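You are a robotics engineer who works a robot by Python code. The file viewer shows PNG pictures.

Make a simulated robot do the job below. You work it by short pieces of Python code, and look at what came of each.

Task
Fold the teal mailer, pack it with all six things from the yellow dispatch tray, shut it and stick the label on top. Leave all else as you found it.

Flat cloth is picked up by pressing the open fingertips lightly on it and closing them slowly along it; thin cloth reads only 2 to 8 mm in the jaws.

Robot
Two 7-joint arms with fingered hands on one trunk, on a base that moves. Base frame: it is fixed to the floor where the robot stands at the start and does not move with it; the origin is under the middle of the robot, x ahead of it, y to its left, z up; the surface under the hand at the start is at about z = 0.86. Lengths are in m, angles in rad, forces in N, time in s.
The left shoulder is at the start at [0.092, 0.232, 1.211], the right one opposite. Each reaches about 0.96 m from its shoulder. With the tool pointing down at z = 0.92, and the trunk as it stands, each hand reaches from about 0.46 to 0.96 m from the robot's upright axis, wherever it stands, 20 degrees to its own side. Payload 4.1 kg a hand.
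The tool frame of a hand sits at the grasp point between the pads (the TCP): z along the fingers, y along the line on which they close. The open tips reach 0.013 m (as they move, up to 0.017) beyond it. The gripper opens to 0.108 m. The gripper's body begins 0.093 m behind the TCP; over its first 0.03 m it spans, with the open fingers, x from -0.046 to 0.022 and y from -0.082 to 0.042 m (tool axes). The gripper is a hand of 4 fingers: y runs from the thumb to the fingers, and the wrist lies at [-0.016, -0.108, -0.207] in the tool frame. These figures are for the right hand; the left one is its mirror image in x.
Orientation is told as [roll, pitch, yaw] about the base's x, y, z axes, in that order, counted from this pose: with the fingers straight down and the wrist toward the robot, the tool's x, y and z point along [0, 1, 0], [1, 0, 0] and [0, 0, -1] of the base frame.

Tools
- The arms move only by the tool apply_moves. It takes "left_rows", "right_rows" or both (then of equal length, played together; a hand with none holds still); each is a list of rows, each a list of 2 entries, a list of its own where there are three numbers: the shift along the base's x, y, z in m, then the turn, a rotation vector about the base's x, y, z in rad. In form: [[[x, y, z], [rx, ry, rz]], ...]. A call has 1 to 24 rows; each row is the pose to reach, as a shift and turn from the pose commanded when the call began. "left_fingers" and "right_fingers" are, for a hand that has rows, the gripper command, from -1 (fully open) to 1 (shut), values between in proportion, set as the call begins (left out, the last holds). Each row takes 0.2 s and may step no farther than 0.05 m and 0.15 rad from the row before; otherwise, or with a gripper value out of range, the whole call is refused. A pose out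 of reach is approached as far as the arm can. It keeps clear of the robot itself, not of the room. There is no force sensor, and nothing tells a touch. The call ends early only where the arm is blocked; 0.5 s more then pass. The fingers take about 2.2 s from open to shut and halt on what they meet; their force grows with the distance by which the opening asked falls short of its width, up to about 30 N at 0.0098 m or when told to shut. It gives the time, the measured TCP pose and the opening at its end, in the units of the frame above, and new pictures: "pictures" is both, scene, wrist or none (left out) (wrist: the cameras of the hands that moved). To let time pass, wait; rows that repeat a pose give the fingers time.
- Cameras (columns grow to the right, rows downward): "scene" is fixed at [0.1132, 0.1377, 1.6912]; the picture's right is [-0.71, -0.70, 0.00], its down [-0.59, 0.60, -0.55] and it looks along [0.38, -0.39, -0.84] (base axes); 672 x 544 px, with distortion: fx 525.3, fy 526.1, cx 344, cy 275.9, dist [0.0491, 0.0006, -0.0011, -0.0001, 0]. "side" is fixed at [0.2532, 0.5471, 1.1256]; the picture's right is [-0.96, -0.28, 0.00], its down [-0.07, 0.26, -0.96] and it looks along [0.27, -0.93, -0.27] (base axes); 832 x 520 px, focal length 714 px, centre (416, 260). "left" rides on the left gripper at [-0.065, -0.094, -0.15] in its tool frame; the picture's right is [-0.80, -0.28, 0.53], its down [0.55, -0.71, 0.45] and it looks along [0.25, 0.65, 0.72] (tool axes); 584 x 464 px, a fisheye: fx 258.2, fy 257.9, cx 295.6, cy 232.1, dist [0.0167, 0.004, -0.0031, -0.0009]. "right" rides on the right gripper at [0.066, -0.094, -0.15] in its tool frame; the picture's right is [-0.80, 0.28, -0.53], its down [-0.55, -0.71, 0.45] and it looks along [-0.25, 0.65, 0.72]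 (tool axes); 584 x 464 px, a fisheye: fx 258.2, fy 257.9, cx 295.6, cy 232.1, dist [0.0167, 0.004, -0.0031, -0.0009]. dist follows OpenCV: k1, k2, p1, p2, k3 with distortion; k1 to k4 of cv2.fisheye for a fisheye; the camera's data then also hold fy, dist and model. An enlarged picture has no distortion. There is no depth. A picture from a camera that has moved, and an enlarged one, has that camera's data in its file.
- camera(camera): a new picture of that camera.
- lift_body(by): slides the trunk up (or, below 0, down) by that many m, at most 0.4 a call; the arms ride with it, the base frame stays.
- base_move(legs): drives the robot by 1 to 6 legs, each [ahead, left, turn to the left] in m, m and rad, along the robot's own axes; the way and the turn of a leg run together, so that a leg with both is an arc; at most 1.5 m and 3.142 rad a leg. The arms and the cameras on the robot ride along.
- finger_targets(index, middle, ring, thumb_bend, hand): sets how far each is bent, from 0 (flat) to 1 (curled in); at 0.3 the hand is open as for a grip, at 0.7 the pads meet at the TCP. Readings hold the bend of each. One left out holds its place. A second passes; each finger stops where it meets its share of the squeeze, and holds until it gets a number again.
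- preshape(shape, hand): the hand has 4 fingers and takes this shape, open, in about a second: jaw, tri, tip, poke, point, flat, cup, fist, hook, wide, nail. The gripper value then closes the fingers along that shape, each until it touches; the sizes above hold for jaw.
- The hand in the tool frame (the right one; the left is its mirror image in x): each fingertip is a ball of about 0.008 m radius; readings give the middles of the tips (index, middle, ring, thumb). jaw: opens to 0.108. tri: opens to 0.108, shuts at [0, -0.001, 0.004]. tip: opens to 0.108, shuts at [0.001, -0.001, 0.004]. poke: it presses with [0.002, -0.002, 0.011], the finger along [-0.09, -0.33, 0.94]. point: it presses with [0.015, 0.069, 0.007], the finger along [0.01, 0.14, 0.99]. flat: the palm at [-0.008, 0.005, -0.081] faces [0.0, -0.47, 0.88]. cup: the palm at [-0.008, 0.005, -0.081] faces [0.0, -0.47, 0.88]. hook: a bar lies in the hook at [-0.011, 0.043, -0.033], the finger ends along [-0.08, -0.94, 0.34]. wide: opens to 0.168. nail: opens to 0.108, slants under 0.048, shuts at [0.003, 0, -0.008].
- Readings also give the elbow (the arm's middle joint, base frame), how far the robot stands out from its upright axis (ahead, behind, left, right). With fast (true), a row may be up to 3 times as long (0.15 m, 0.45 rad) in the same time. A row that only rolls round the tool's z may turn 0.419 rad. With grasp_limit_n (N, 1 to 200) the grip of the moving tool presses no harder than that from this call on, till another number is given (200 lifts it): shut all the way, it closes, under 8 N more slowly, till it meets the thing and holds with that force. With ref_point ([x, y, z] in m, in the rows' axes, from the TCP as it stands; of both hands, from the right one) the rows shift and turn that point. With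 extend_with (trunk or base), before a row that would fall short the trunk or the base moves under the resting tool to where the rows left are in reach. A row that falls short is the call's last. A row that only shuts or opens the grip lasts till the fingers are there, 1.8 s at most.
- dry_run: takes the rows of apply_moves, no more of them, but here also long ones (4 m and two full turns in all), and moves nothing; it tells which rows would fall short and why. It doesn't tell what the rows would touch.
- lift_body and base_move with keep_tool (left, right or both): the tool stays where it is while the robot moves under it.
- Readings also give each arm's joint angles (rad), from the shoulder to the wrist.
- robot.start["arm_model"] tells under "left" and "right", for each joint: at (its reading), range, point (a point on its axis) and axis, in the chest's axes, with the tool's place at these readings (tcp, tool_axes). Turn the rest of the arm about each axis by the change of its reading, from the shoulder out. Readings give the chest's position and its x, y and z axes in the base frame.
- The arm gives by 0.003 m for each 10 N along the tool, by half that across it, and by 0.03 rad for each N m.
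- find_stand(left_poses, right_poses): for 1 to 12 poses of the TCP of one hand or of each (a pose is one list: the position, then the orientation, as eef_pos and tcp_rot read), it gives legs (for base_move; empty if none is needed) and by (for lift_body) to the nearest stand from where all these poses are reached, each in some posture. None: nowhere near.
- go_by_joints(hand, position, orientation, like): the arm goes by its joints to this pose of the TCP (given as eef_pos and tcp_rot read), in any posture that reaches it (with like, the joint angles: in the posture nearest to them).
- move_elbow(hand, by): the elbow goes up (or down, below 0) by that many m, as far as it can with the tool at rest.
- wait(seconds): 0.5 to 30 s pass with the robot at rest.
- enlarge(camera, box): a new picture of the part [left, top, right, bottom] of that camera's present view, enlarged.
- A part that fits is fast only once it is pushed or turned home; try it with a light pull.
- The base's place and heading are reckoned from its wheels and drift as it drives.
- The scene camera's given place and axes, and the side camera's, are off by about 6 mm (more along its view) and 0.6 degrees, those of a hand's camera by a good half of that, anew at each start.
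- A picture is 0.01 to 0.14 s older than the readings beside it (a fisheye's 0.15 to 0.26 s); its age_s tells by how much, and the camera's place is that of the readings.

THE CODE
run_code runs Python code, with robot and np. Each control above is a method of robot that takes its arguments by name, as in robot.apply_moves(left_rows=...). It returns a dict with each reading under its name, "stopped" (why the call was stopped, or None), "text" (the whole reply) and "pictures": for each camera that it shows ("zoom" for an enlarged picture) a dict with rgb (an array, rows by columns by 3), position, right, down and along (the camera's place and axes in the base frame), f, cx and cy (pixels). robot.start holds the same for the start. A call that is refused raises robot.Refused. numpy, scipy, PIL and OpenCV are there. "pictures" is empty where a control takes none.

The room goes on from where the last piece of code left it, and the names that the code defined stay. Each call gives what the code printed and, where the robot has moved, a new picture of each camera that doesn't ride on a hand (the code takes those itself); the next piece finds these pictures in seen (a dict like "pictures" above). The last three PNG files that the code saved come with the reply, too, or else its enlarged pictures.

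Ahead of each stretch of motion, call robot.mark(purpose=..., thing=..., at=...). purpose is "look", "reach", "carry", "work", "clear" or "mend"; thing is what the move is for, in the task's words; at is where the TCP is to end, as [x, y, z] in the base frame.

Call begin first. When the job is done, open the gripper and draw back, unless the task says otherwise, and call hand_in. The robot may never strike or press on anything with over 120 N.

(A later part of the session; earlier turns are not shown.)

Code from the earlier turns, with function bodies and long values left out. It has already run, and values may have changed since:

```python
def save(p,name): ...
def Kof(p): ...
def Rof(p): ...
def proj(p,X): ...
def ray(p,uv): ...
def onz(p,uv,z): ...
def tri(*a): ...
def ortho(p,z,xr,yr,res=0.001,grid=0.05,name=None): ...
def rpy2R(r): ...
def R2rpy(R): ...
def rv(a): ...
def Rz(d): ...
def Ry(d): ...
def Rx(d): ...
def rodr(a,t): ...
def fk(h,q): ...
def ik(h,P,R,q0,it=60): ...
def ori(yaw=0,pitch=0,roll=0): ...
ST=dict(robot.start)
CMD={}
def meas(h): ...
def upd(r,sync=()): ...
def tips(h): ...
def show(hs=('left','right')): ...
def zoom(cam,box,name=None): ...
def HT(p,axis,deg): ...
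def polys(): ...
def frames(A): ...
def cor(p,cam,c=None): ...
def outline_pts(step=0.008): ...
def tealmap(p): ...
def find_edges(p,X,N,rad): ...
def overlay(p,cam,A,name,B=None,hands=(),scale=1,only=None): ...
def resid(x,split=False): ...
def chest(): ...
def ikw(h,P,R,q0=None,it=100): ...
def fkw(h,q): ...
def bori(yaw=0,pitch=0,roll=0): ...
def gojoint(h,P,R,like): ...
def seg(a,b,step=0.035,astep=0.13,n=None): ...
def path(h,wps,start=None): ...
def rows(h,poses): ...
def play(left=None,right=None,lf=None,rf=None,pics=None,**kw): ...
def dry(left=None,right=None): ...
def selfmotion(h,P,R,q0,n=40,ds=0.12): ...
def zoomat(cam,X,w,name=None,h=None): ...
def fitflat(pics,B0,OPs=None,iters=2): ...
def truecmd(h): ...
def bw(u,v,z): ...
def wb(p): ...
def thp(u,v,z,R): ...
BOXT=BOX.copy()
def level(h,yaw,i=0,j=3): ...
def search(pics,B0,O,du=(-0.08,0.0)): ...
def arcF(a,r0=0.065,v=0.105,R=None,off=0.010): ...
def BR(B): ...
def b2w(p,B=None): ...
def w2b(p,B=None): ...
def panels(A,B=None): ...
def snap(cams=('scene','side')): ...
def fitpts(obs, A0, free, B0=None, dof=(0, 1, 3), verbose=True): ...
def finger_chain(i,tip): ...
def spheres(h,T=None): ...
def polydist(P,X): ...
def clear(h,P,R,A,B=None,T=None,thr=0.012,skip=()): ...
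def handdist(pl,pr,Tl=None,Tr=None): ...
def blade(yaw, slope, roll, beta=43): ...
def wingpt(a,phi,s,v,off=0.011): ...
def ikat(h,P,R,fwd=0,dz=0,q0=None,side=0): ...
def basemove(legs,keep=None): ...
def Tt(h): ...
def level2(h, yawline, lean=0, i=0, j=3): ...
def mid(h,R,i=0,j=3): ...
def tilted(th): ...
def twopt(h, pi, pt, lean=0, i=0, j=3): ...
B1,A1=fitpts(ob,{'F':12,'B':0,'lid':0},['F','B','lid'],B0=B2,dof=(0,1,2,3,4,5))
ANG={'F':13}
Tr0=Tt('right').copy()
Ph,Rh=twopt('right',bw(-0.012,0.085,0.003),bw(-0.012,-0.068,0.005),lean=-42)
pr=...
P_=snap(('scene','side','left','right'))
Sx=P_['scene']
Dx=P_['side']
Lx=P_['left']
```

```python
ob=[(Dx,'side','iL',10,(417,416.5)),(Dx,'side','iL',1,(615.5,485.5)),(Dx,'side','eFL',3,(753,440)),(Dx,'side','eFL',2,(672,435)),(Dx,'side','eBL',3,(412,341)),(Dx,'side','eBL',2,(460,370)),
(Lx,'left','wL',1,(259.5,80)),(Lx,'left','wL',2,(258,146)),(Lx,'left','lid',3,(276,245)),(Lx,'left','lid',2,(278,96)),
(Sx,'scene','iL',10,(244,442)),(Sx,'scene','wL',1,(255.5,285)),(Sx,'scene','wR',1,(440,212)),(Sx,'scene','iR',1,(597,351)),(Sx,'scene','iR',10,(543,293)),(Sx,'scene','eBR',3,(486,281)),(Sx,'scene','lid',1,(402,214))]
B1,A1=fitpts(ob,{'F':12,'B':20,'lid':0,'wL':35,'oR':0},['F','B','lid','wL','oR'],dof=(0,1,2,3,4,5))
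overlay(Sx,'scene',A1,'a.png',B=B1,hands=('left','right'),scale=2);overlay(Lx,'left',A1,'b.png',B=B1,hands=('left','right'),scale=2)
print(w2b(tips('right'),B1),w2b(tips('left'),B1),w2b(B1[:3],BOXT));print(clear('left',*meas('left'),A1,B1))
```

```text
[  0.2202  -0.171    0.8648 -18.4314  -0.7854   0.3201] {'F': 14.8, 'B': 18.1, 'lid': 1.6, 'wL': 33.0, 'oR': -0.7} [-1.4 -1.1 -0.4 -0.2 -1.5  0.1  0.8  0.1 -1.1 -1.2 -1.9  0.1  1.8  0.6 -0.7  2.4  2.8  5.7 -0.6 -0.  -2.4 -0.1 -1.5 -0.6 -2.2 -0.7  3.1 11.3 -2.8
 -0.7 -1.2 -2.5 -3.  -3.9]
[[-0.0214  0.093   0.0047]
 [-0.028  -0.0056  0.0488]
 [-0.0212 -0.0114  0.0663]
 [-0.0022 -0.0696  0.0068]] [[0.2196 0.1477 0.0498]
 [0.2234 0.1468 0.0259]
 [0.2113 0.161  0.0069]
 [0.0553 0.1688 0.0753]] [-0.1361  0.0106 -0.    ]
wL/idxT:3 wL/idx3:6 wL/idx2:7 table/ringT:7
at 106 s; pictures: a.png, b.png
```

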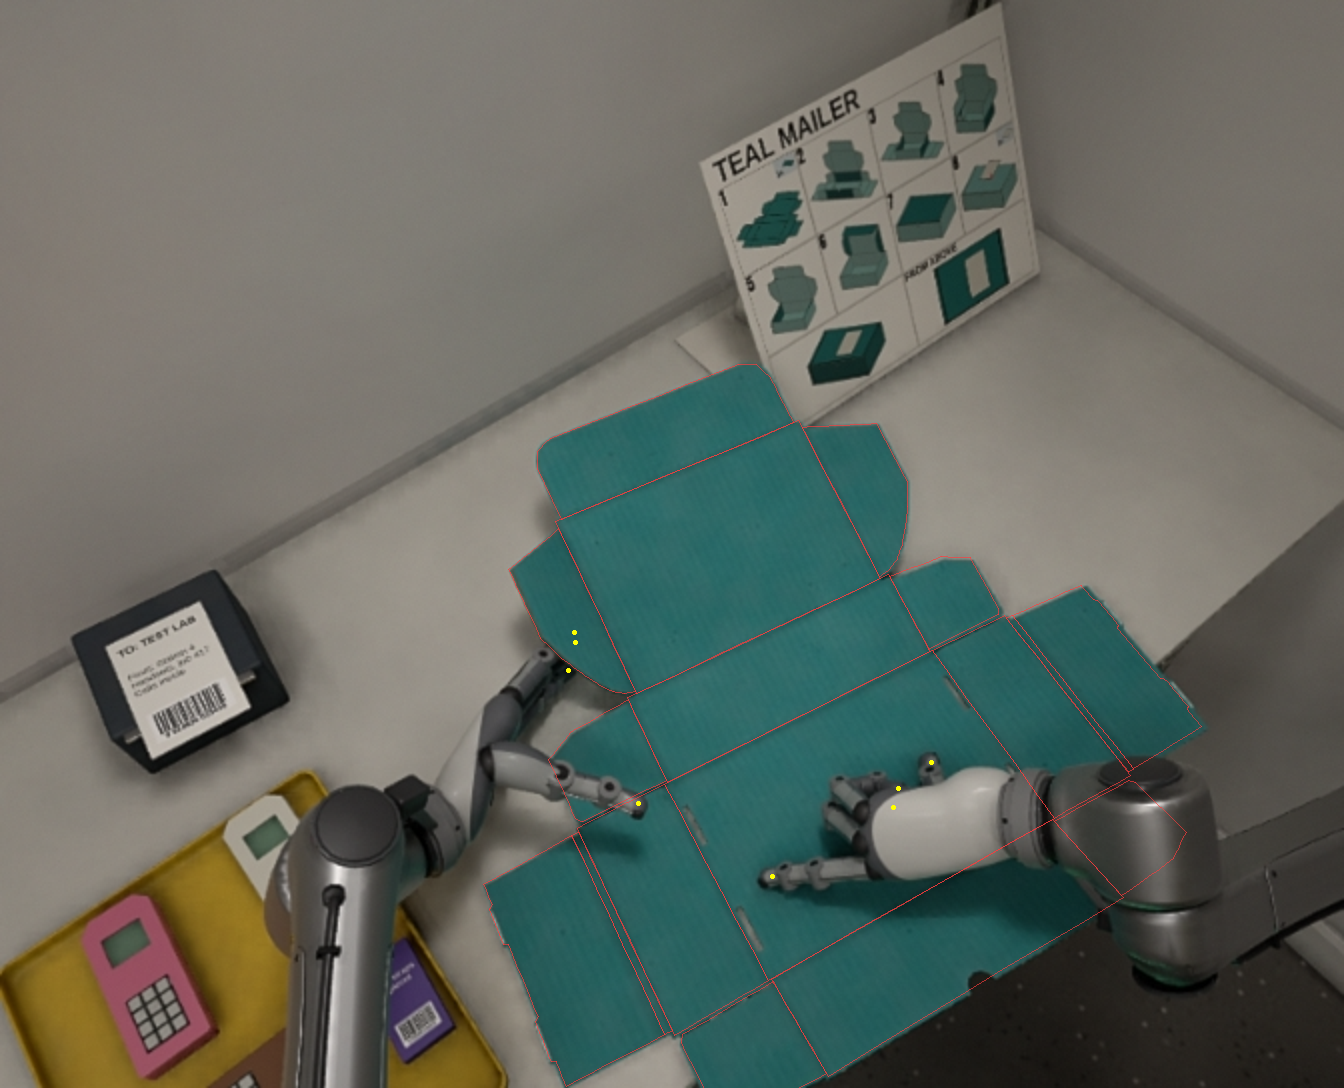

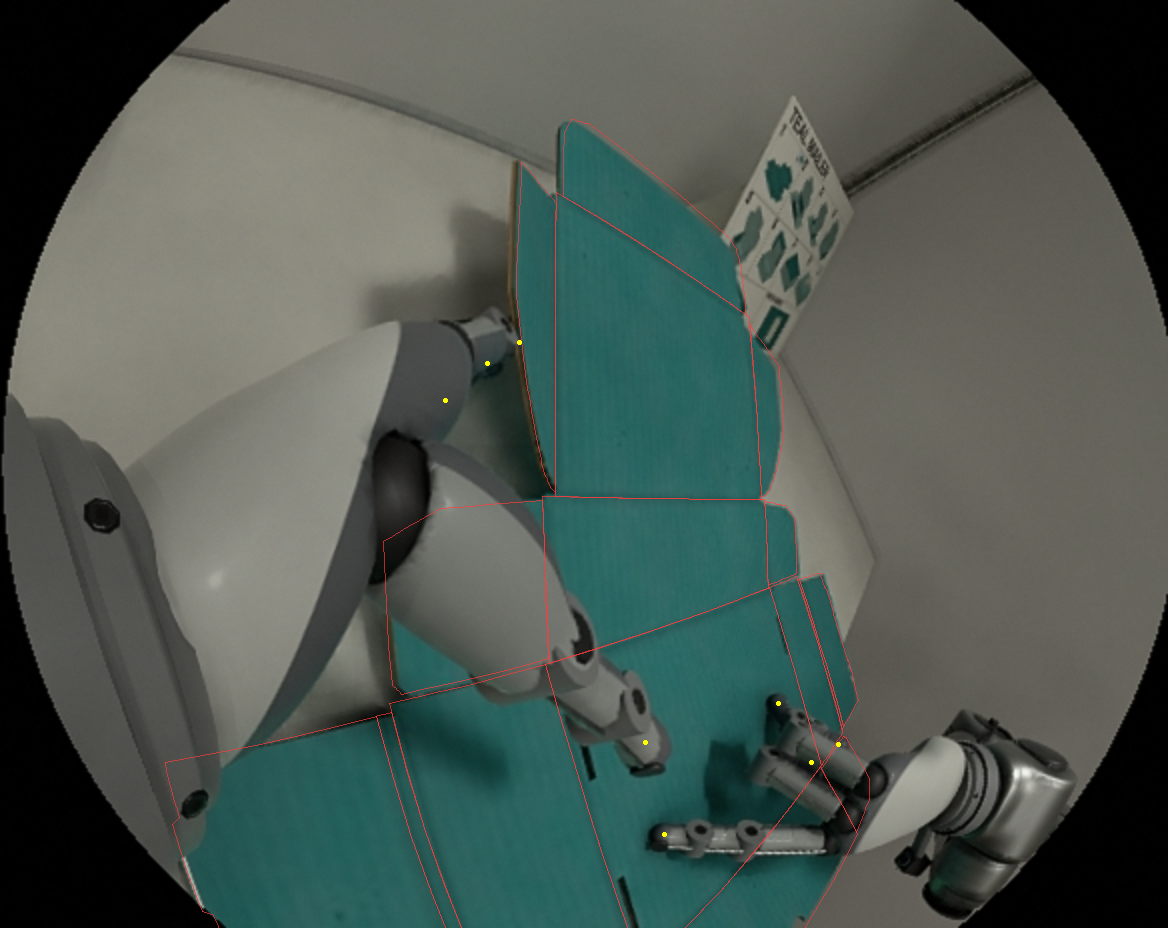

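```python
BOX=np.array([0.2202,-0.171,0.8648,-18.43]);TL=Tt('left');TL[0]=[-0.0121,0.1037,-0.0267]
def lidpose(a,R,r_=0.135,v=0.10,T=None,h='left',vmax=0.125):
    T=TL if T is None else T
    d=Rz(BOX[3])@np.array([np.cos(np.radians(a)),0,np.sin(np.radians(a))]);n=Rz(BOX[3])@np.array([np.sin(np.radians(a)),0,-np.cos(np.radians(a))])
    c=bw(0.085,0,0.003);P=c+r_*d+v*Rz(BOX[3])[:,1]-R@T[1]
    S,N=spheres(h,T);X=S[:,:3]@R.T+P;sel=(np.abs(wb(X)[:,1])<vmax)&np.array([nm[:3] in('idx','mid','rin') for nm in N])
    return P+n*(0.003-((X[sel]-c)@n-S[sel,3]).min())
sched=[(23,-66,20,-92,0.122),(29,-67,18,-92,0.105),(38,-69,15,-92,0.098),(50,-72,12,-92,0.098),(62,-75,10,-92,0.098),(75,-78,8,-90,0.098)]
pl=[];q=None
for a,y,s_,ro,v in sched:
    R=blade(y,s_,ro);P=lidpose(a,R,v=v,vmax=max(0.125,v+0.012));pl.append((P,R));q,e,m,pts=ikat('left',P,R,q0=q)
    print(a,wb(P+R@TL[1]),np.round(q,2),round(e,3),clear('left',P,R,{'F':14,'B':a,'wL':30},T=TL,thr=0.004),handdist((P,R),CMD['right']))
pl=path('left',[(p,R,0.018) for p,R in pl]);dry(left=pl)
robot.mark(purpose='work',thing='back wall of the teal mailer',at=list(pl[-1][0]))
r=play(left=pl)
show();print(ST['left_fingertips'],ST['right_fingertips'])
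P_=snap(('scene','side','left'));Sx=P_['scene'];Dx=P_['side'];Lx=P_['left'];A={'F':14,'B':75,'wL':30}
overlay(Lx,'left',A,'a.png',hands=('left','right'),scale=2);overlay(Sx,'scene',A,'b.png',hands=('left','right'),scale=2)
```

```text
23 [0.2247 0.122  0.0193] [ 0.95  0.28 -0.33  0.92  1.69 -1.24  0.4 ] 0.0 table/ringT:-8 ('thT', 'idxT', np.float64(0.099))
29 [0.2217 0.105  0.0349] [ 0.95  0.27 -0.31  0.96  1.69 -1.24  0.42] 0.0 wL/idx1:-1 wL/idx2:2 wL/idx3:2 lid/idx3:2 lid/idx2:2 ('thT', 'idx2', np.float64(0.099))
38 [0.2152 0.098  0.0557] [ 0.95  0.26 -0.27  0.97  1.73 -1.28  0.4 ] 0.0 wL/palm:-2 wL/idx1:-1 wL/idx2:4 lid/idx2:4 ('thT', 'idx2', np.float64(0.104))
50 [0.1975 0.098  0.0848] [ 0.93  0.29 -0.25  1.03  1.79 -1.33  0.41] 0.0 wL/palm:1 wL/idx1:3 ('thT', 'ring1', np.float64(0.112))
62 [0.1728 0.098  0.1092] [ 0.9   0.33 -0.24  1.13  1.85 -1.37  0.45] 0.0  ('thT', 'ring1', np.float64(0.118))
75 [0.1421 0.098  0.1275] [ 0.85  0.36 -0.24  1.24  1.91 -1.4   0.45] 0.0 lid/idxT:4 ('thT', 'palm', np.float64(0.125))
every row is in reach
left fingertips at the last pose, as now bent (base frame): [[0.383, -0.115, 1.01], [0.386, -0.123, 0.988], [0.385, -0.11, 0.965], [0.254, -0.007, 1.006]]
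left pos [0.2961, -0.0503, 1.0083] rot [-83.9   6.1 -47.8] open 0.1575 fingers [0.0, 0.0, 0.0, 0.3] q [1.016, 0.641, -0.77, 1.223, 2.436, -1.089, 0.246] elbow [0.0884, 0.3556, 1.0611]
   err mm [0.9 2.  0.5] deg [0.6 0.3 1.3]
right pos [0.217, -0.1731, 0.8674] rot [-42.   -4.   65.9] open 0.1493 fingers [0.09, 0.93, 0.95, 0.14] q [0.496, 0.801, -0.939, 2.225, 0.171, -0.991, -0.058] elbow [-0.1489, -0.4964, 0.9529]
   err mm [-0.1 -0.   6.4] deg [ 1.  -0.5 -0.6]
[[-0.0095, 0.107, -0.0298], [0.011, 0.1149, -0.0212], [0.0363, 0.1049, -0.0261], [0.0071, -0.0608, 0.0018]] [[0.0229, 0.0895, -0.0132], [-0.0098, -0.0037, -0.051], [-0.027, -0.0078, -0.0595], [-0.0095, -0.0701, -0.0022]]
at 109 s; pictures: scene, side, a.png, b.png
```

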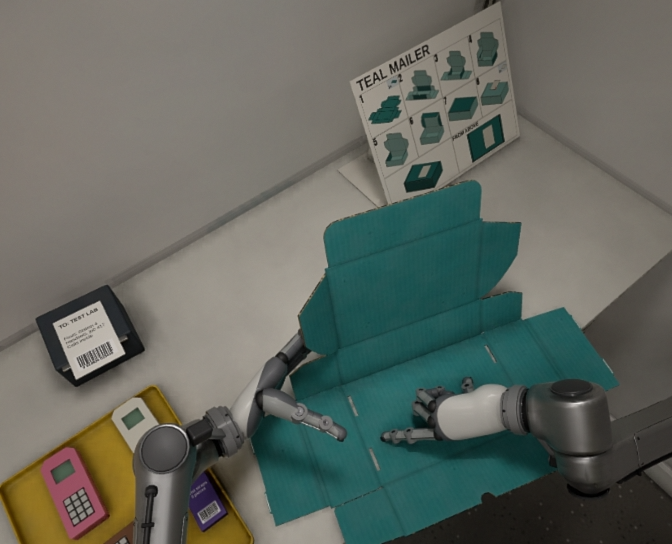

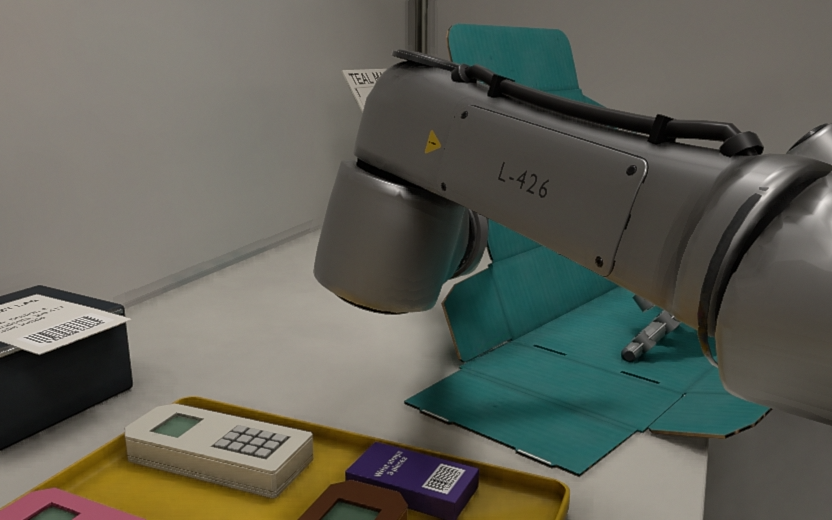

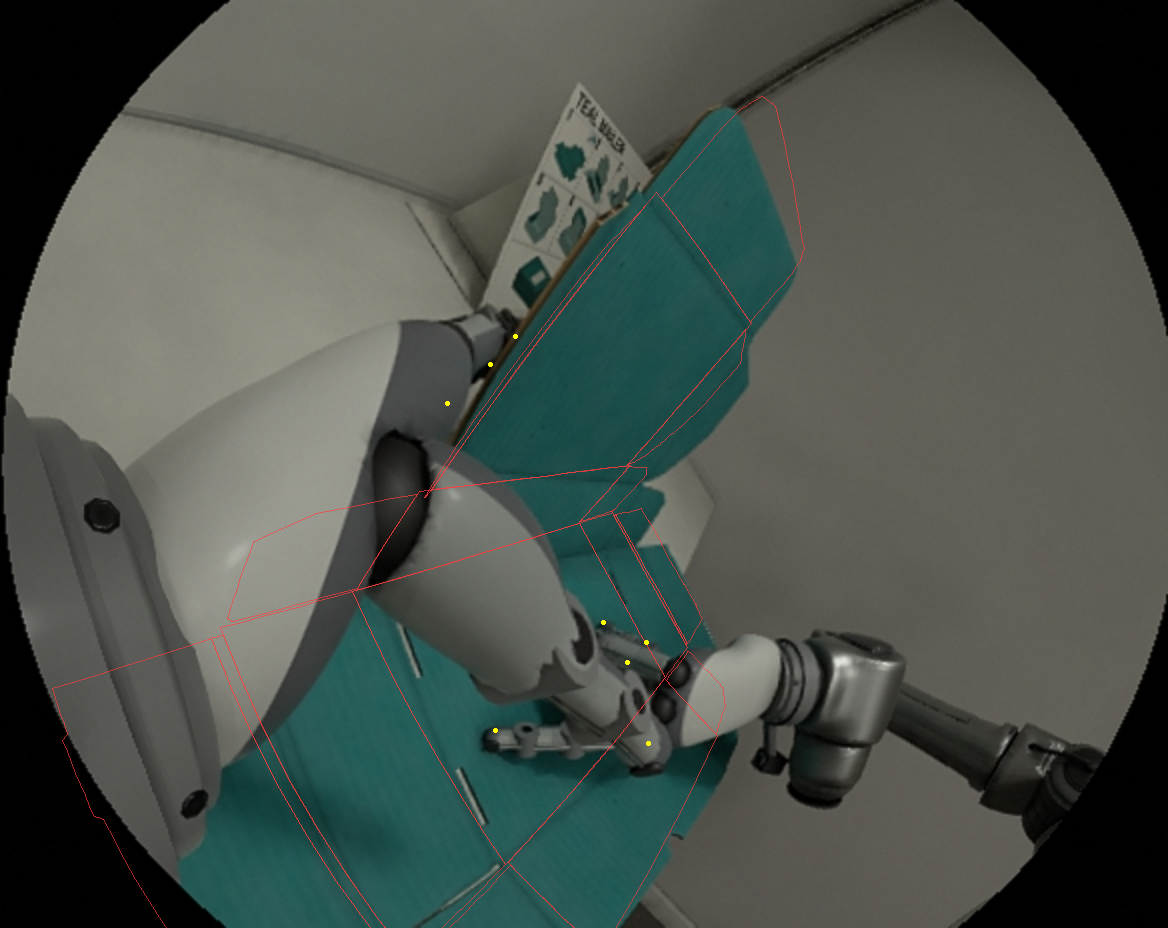

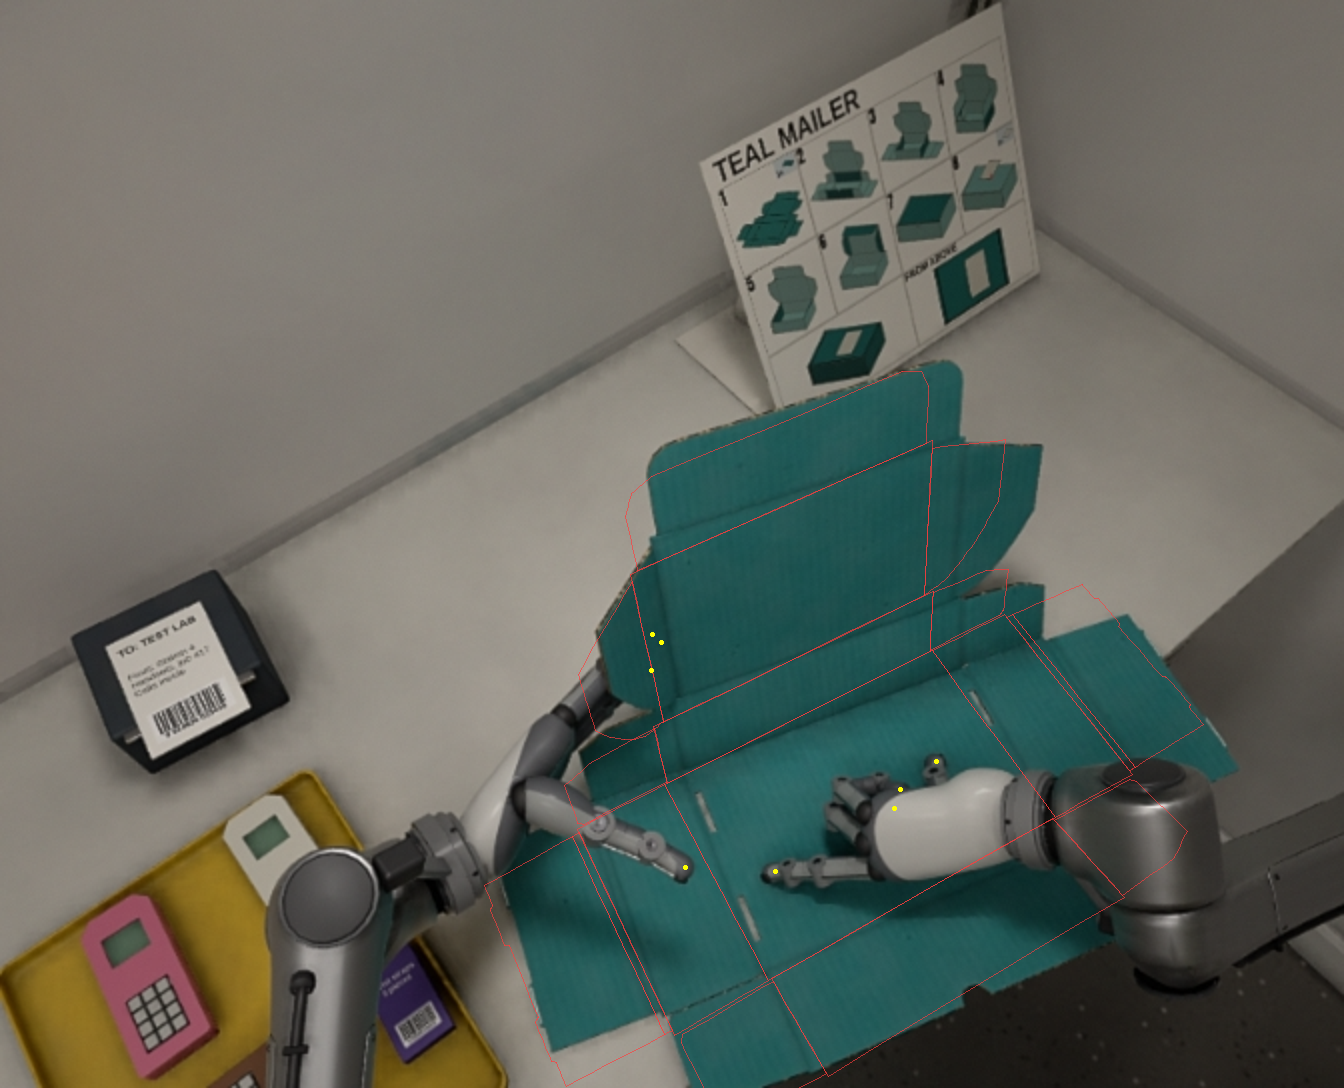

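```python
ob=[(Dx,'side','iL',10,(404,402)),(Dx,'side','iL',1,(579,472)),(Dx,'side','eFL',3,(724,435)),(Dx,'side','eFL',2,(650,430)),(Dx,'side','eBL',3,(442.5,304)),(Dx,'side','eBL',2,(459,358)),
(Lx,'left','wL',1,(300,112.5)),(Lx,'left','wR',1,(374,191)),
(Sx,'scene','iL',1,(275.5,525)),(Sx,'scene','wL',1,(299,315)),(Sx,'scene','wR',1,(521,222.5)),(Sx,'scene','iR',1,(618,385)),(Sx,'scene','iR',10,(564,307.5)),(Sx,'scene','eBR',3,(522,292.5)),(Sx,'scene','lid',1,(482,218)),(Sx,'scene','lid',2,(326,269))]
B1,A1=fitpts(ob,{'F':12,'B':70,'lid':0,'wL':35},['F','B','lid','wL'],B0=[0.2202,-0.171,0.8648,-25],dof=(0,1,2,3,4,5))
overlay(Sx,'scene',A1,'a.png',B=B1,hands=('left','right'),scale=2)
print(w2b(tips('right'),B1),w2b(tips('left'),B1),w2b(B1[:3],BOXT));print(clear('left',*meas('left'),A1,B1))
print('table edge in box frame',w2b(b2w([[-0.208,0.3,0],[-0.208,0,0],[-0.208,-0.3,0]],BOXT),B1))
```

```text
[  0.2085  -0.1745   0.8654 -25.1189  -0.1558   0.0288] {'F': 16.2, 'B': 68.6, 'lid': 2.1, 'wL': 35.3} [-0.5 -1.6 -0.4  0.6 -0.1  0.   0.9 -0.4  0.5 -2.2 -0.2 -0.5 -0.3  0.5 -0.  -0.3 -0.   0.3 -0.   0.  -0.4  0.4  0.7 -0.2 -0.7 -0.4  0.5  0.5 -0.1
  0.5 -0.5 -0.6]
[[-0.0203  0.094   0.0027]
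 [-0.0195 -0.0024  0.0461]
 [-0.0123 -0.0076  0.0636]
 [ 0.0139 -0.0655  0.005 ]] [[ 0.1374  0.1346  0.1436]
 [ 0.1401  0.1265  0.1216]
 [ 0.1313  0.1383  0.0982]
 [-0.0299  0.1723  0.1421]] [-0.1472  0.0056  0.0006]
wL/idxT:-1 wL/midT:3 wL/idx3:4 lid/midT:3 lid/idxT:5 lid/mid3:9
table edge in box frame [[-0.1464  0.2626 -0.0003]
 [-0.0563 -0.0236 -0.0004]
 [ 0.0337 -0.3098 -0.0005]]
at 109 s; pictures: a.png
```

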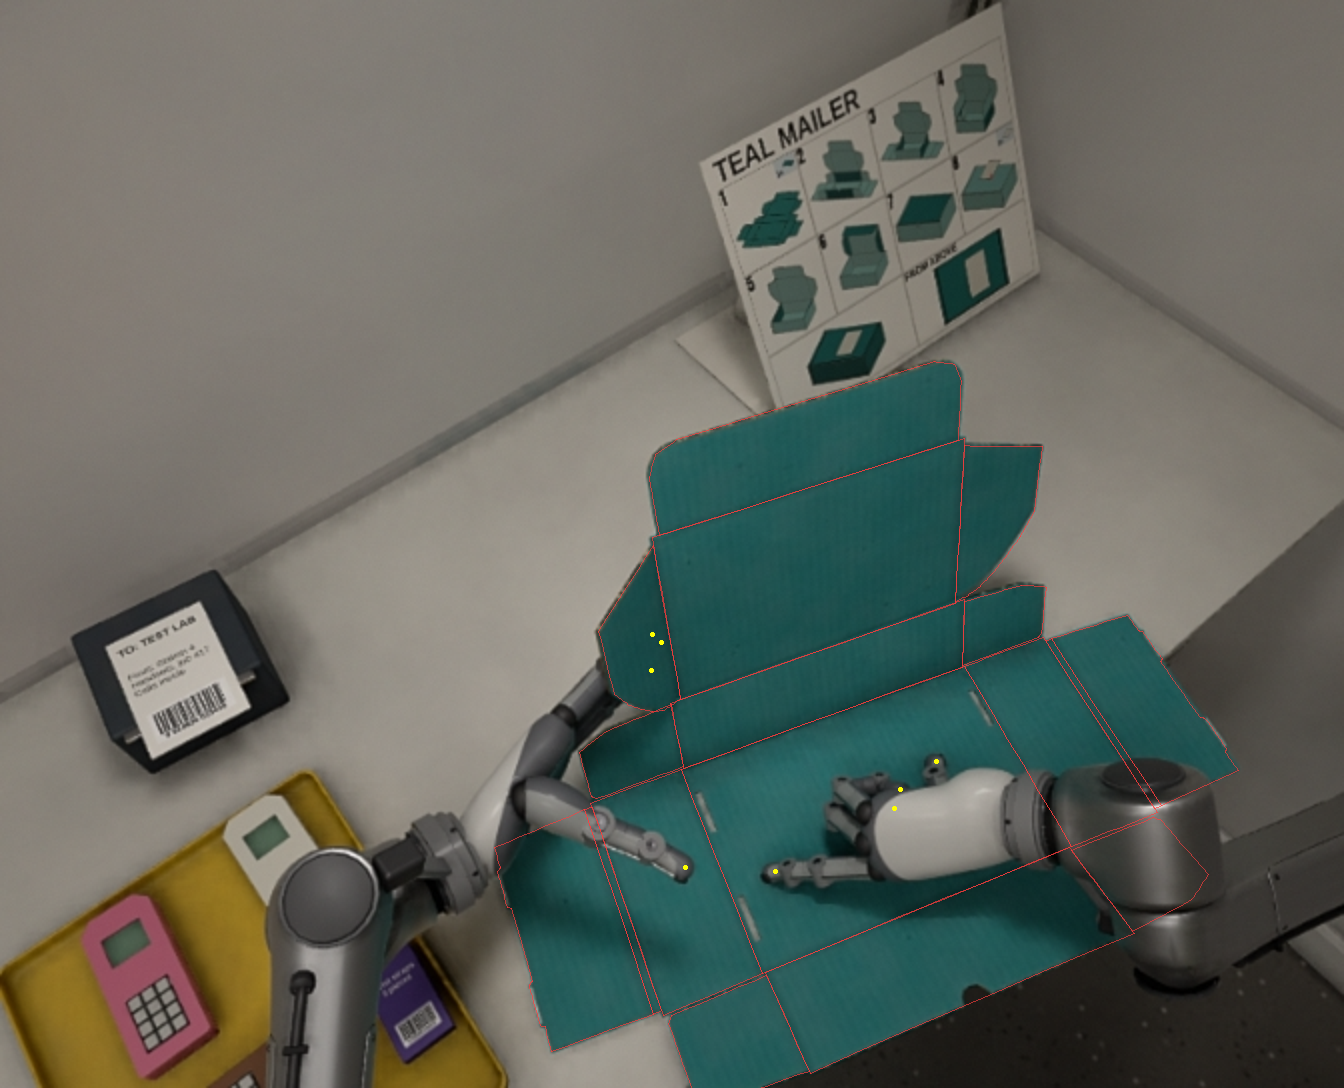

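```python
BOX=np.r_[B1[:2],0.8648,B1[3]]
for a in(115,122,128,134): print(a,clear('right',*meas('right'),{'F':14,'B':a},thr=0.003,skip=('base',)))
sched=[(76,-75,8,-90,0.120,-25.1),(86,-82,7,-90,0.110,-25),(98,-86,8,-88,0.103,-24.5),(110,-88,12,-82,0.10,-24),(121,-88,16,-75,0.10,-23.5),(131,-88,20,-68,0.10,-23)]
pl=[];q=None;Bs=BOX.copy()
for a,y,s_,ro,v,by in sched:
    BOX[3]=by;R=blade(y,s_,ro);P=lidpose(a,R,v=v,r_=0.13,vmax=max(0.125,v+0.012));pl.append((P,R));q,e,m,pts=ikat('left',P,R,q0=q)
    print(a,wb(P+R@TL[1]),np.round(q,2),round(e,3),clear('left',P,R,{'F':14,'B':a,'wL':22},T=TL,thr=0.004),handdist((P,R),CMD['right']))
BOX=Bs
pl=path('left',[(p,R,0.016) for p,R in pl]);dry(left=pl);print(len(pl))
```

```text
115 table/idxT:0
122 table/idxT:0
128 table/idxT:0
134 wR/wrist:-13 lid/wrist:-17 T/wrist:-20 table/idxT:0
76 [0.1386 0.12   0.1236] [ 0.91  0.35 -0.25  1.1   1.95 -1.48  0.36] 0.0  ('thT', 'ring1', np.float64(0.132))
86 [0.1119 0.11   0.1314] [ 0.94  0.37 -0.28  1.05  2.04 -1.58  0.32] 0.0 lid/idxT:4 ('ringT', 'ring1', np.float64(0.132))
98 [0.0845 0.103  0.1342] [ 0.92  0.41 -0.32  1.14  2.09 -1.6   0.31] 0.0 lid/ringT:3 ('ringT', 'ring1', np.float64(0.111))
110 [0.0586 0.1    0.1317] [ 0.89  0.48 -0.39  1.28  2.1  -1.57  0.26] 0.0 lid/ringT:3 ('ringT', 'ring1', np.float64(0.094))
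121 [0.035  0.1    0.1246] [ 0.85  0.55 -0.44  1.43  2.08 -1.51  0.2 ] 0.0 wL/ringT:4 lid/ringT:3 ('midT', 'ring1', np.float64(0.074))
131 [0.0146 0.1    0.114 ] [ 0.82  0.61 -0.5   1.55  2.05 -1.45  0.12] 0.0 wL/ringT:3 lid/ringT:2 ('midT', 'ring1', np.float64(0.057))
every row is in reach
left fingertips at the last pose, as now bent (base frame): [[0.256, -0.082, 0.997], [0.261, -0.089, 0.975], [0.273, -0.074, 0.955], [0.176, 0.066, 0.962]]
11
at 109 s; pictures: scene, side
```

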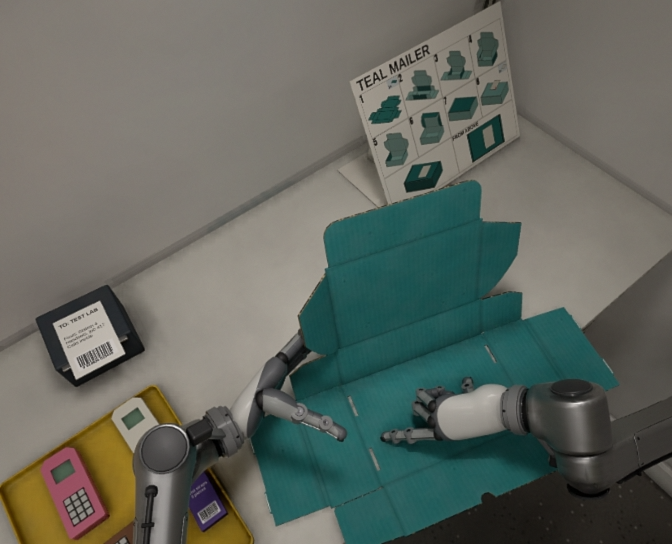

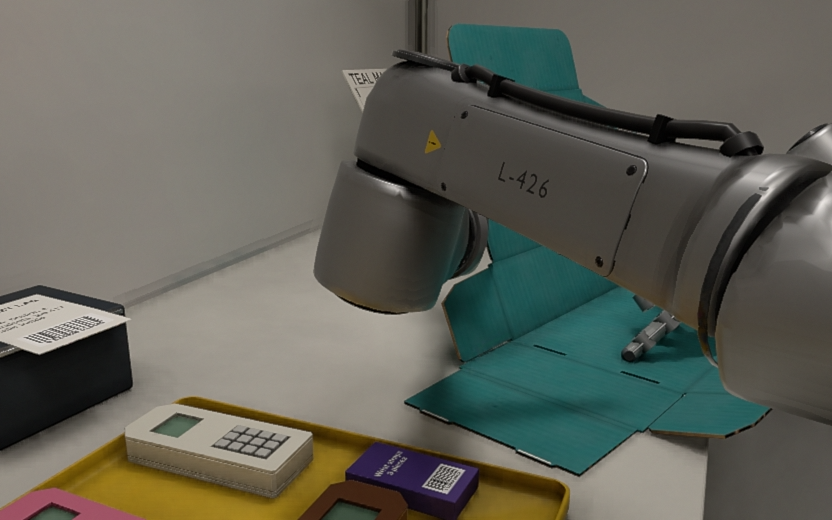

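```python
robot.mark(purpose='work',thing='back wall of the teal mailer',at=list(pl[-1][0]))
PLs=list(pl)
r=play(left=pl)
show();print(ST['left_fingertips'],ST['right_fingertips'])
P_=snap(('scene','side','left','right'));Sx=P_['scene'];Dx=P_['side'];Lx=P_['left'];A={'F':14,'B':128,'wL':25}
overlay(Lx,'left',A,'a.png',hands=('left','right'),scale=2);overlay(Sx,'scene',A,'b.png',hands=('left','right'),scale=2)
```

```text
left pos [0.1961, 0.0093, 0.9703] rot [-60.5  -1.6 -68.3] open 0.1536 fingers [0.0, 0.0, 0.0, 0.3] q [0.955, 0.777, -0.78, 1.546, 2.29, -1.258, -0.009] elbow [0.0689, 0.4071, 1.0619]
   err mm [ 0.   0.4 -0.8] deg [-0.2 -0.2 -0. ]
right pos [0.2164, -0.1723, 0.8666] rot [-42.1  -3.9  66.2] open 0.1502 fingers [0.08, 0.93, 0.95, 0.16] q [0.503, 0.805, -0.942, 2.227, 0.182, -0.99, -0.063] elbow [-0.1467, -0.4956, 0.9566]
   err mm [-0.7  0.8  5.6] deg [ 0.9 -0.5 -0.3]
[[-0.0131, 0.1036, -0.0265], [0.011, 0.1149, -0.0212], [0.0359, 0.1082, -0.0281], [0.0071, -0.0608, 0.0018]] [[0.0251, 0.0921, -0.0155], [-0.0098, -0.0037, -0.051], [-0.027, -0.0078, -0.0595], [-0.008, -0.0685, -0.0012]]
at 111 s; pictures: scene, side, a.png, b.png
```

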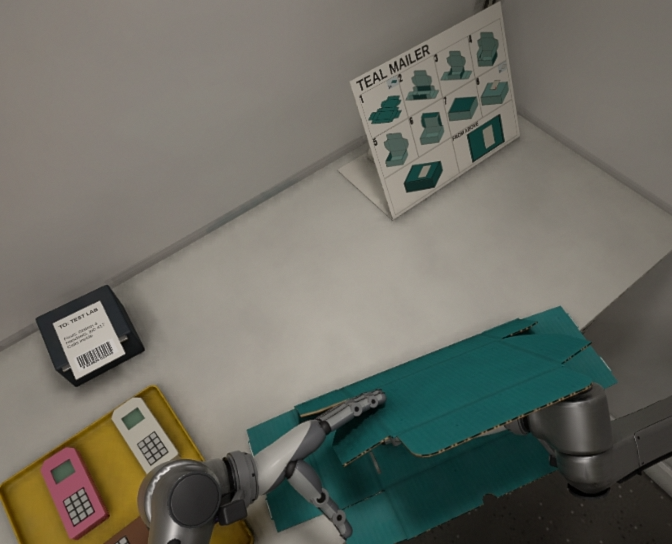

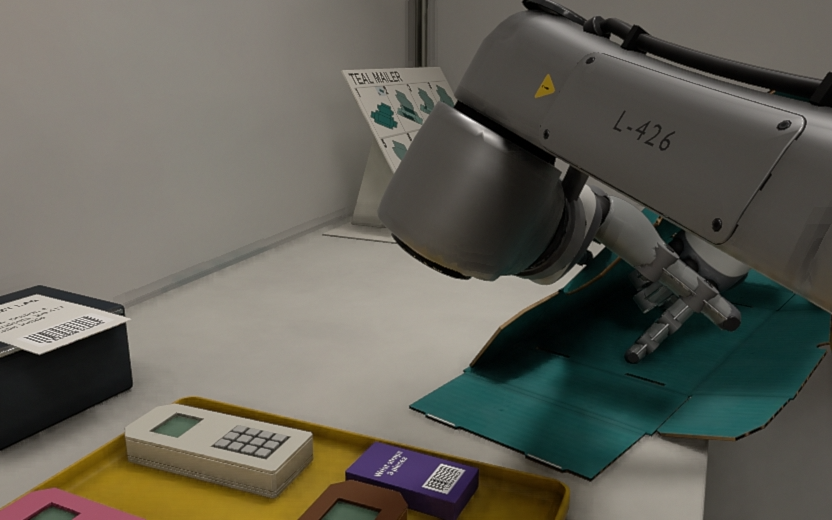

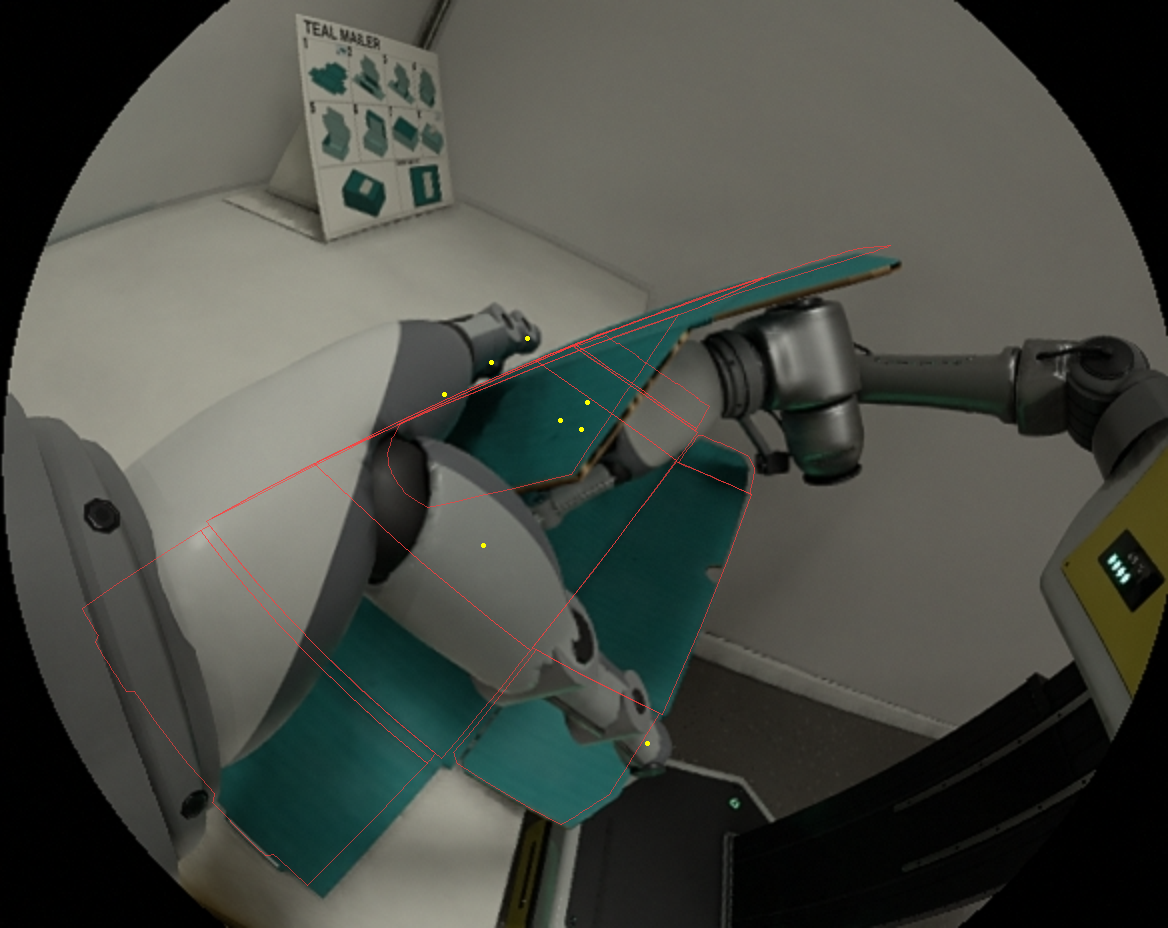

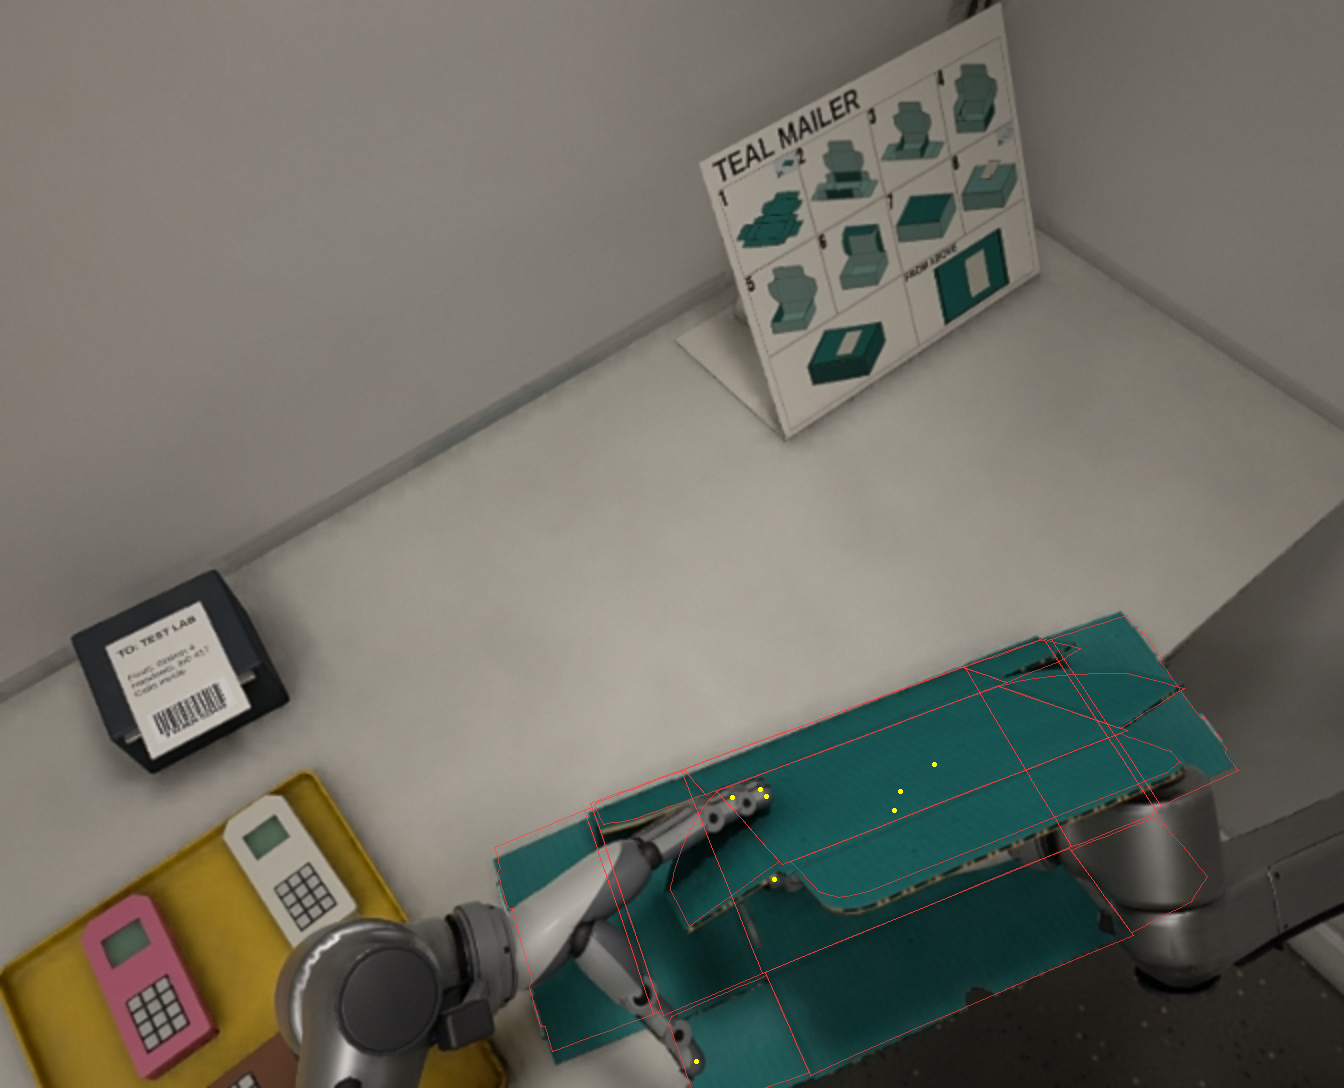

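```python
BOX[3]=-23.8
sched=[(118,-88,16,-75,0.10),(104,-87,10,-84,0.103),(90,-83,8,-88,0.107),(76,-76,8,-90,0.112)]
pl=[]
for a,y,s_,ro,v in sched:
    R=blade(y,s_,ro);pl.append((lidpose(a,R,v=v,r_=0.13,vmax=0.125),R))
pl=path('left',[(p,R,0.02) for p,R in pl])
robot.mark(purpose='clear',thing='back wall of the teal mailer',at=list(pl[-1][0]))
r=play(left=pl)
print(ST['left_fingertips'])
P_=snap(('scene','side','left'));Sx=P_['scene'];Dx=P_['side'];Lx=P_['left'];A={'F':14,'B':85,'wL':15}
overlay(Lx,'left',A,'a.png',hands=('left','right'),scale=2);overlay(Sx,'scene',A,'b.png',hands=('left','right'),scale=2)
```

```text
[[-0.0131, 0.1036, -0.0265], [0.011, 0.1149, -0.0212], [0.0345, 0.1064, -0.0264], [0.0071, -0.0608, 0.0018]]
at 113 s; pictures: scene, side, a.png, b.png
```

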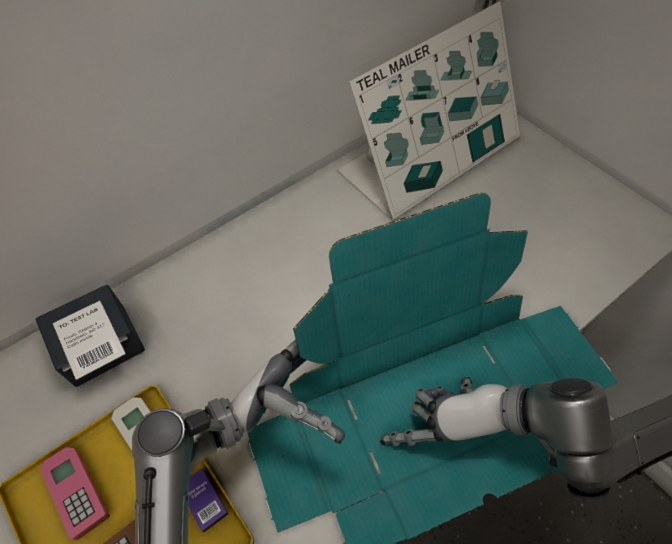

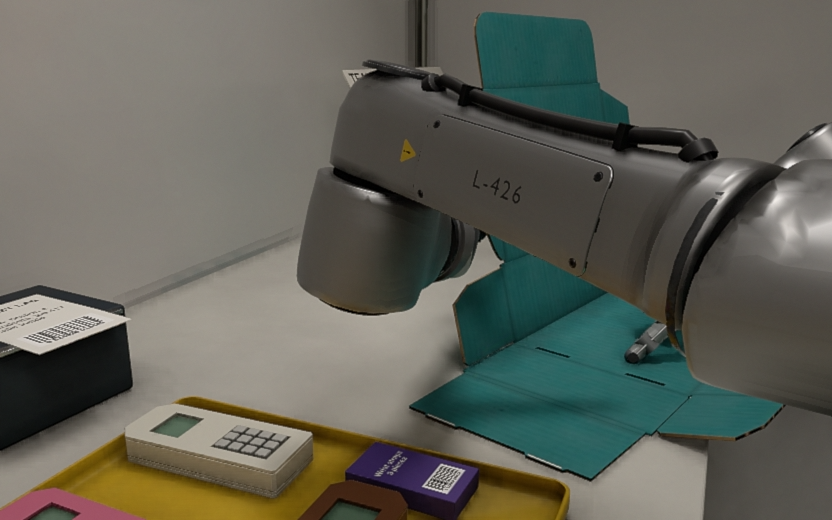

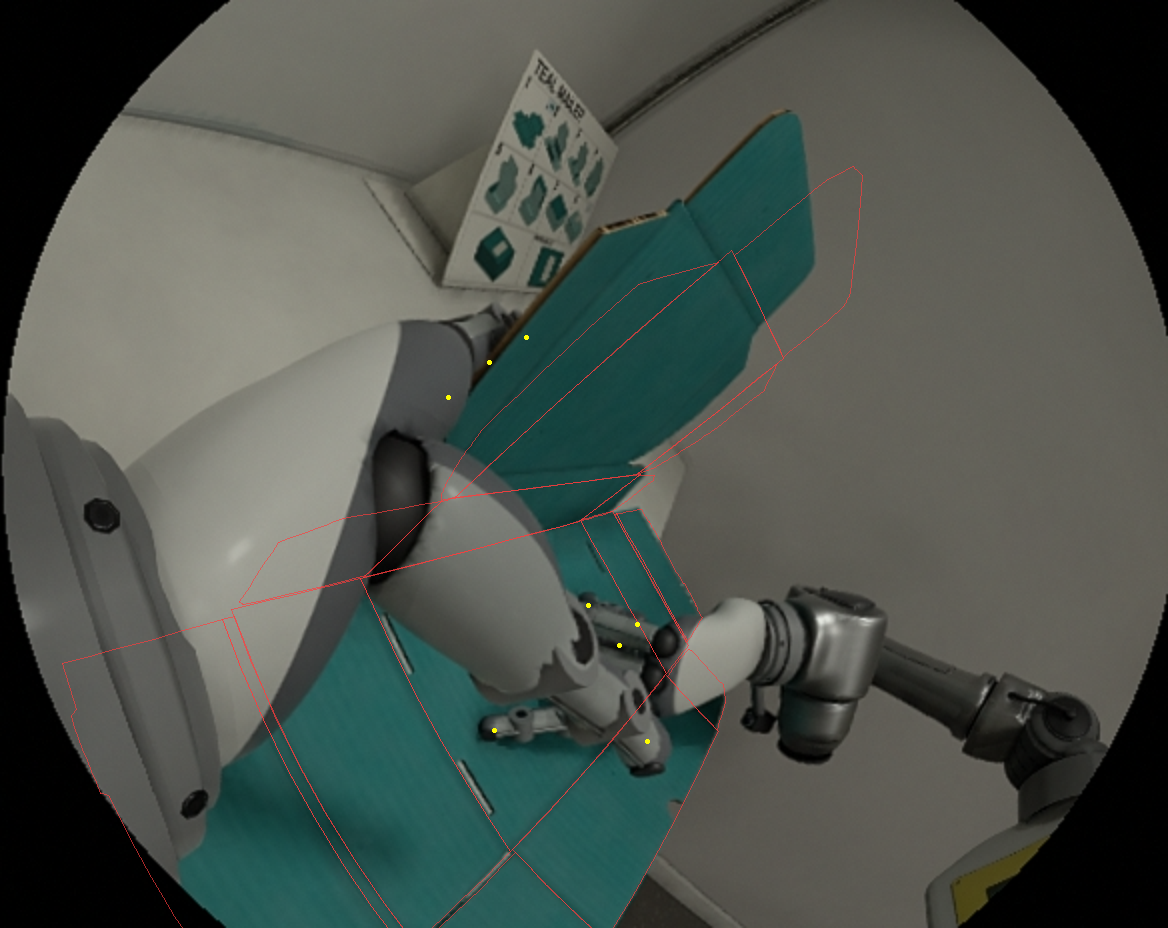

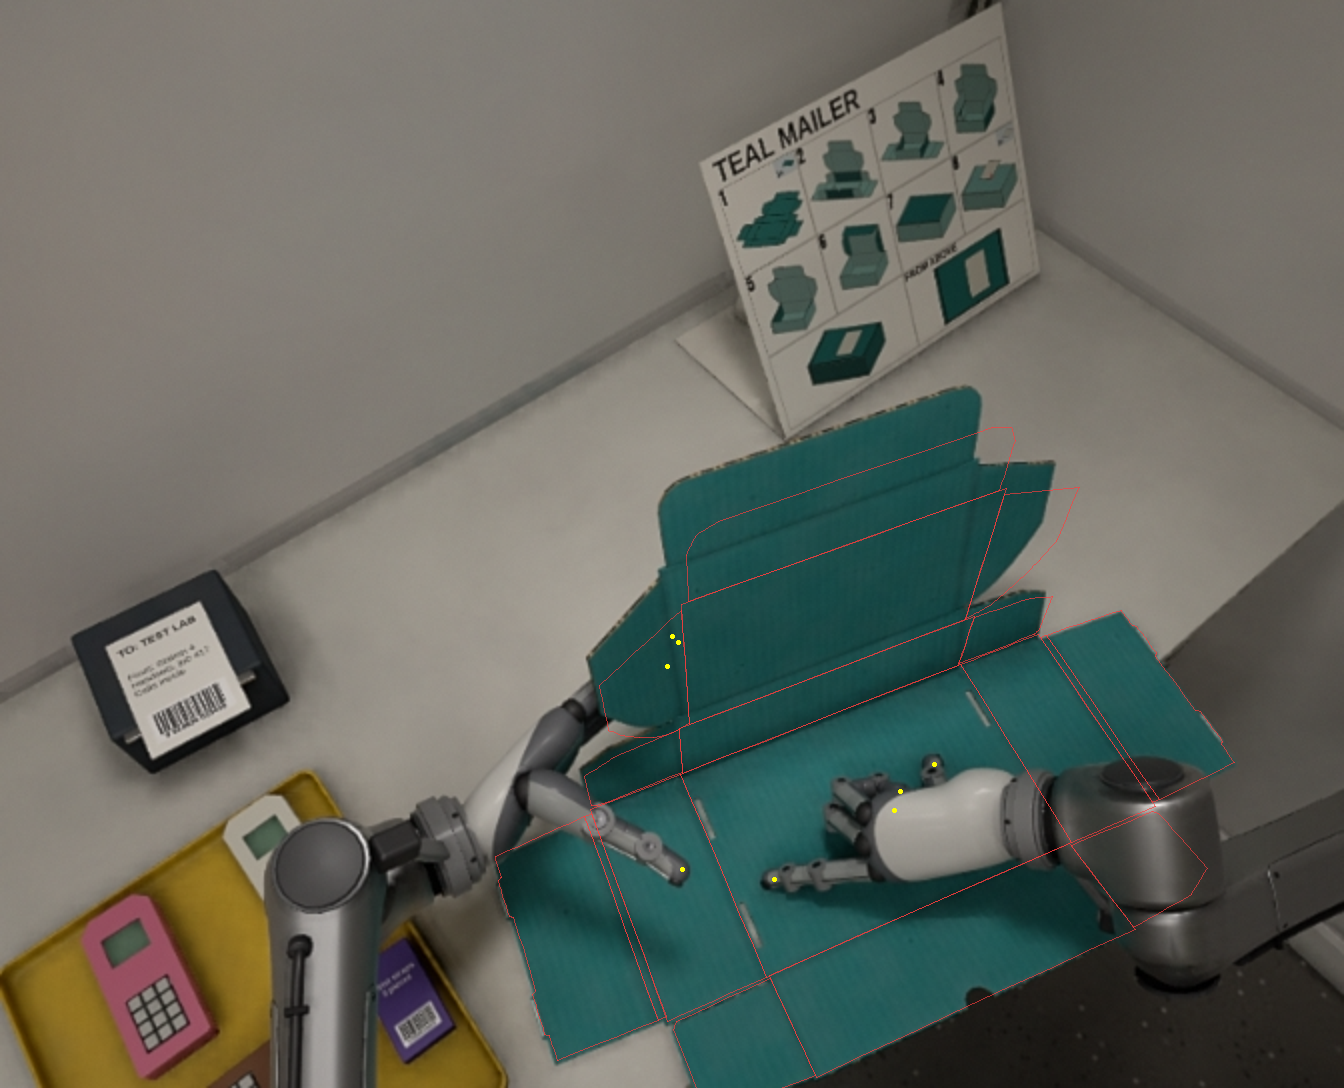

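```python
R=blade(-70,10,-92);P=lidpose(57,R,v=0.118,r_=0.13,vmax=0.135);print(clear('left',P,R,{'F':14,'B':66,'wL':15},T=TL),ikat('left',P,R)[:3])
pl=path('left',[(P,R,0.015)]);dry(left=pl)
r=play(left=pl)
P_=snap(('scene','side','left'));Sx=P_['scene'];Dx=P_['side'];Lx=P_['left'];A={'F':14,'B':66,'wL':15}
overlay(Lx,'left',A,'a.png',hands=('left','right'),scale=2);overlay(Sx,'scene',A,'b.png',hands=('left','right'),scale=2)
```

```text
(array([ 0.9272,  0.3003, -0.2408,  1.0359,  1.8431, -1.3839,  0.388 ]), np.float64(3.343942767115931e-16), np.float64(0.6232339654469092))
every row is in reach
left fingertips at the last pose, as now bent (base frame): [[0.419, -0.133, 0.982], [0.423, -0.14, 0.956], [0.42, -0.126, 0.935], [0.285, -0.031, 0.983]]
at 115 s; pictures: scene, side, a.png, b.png
```

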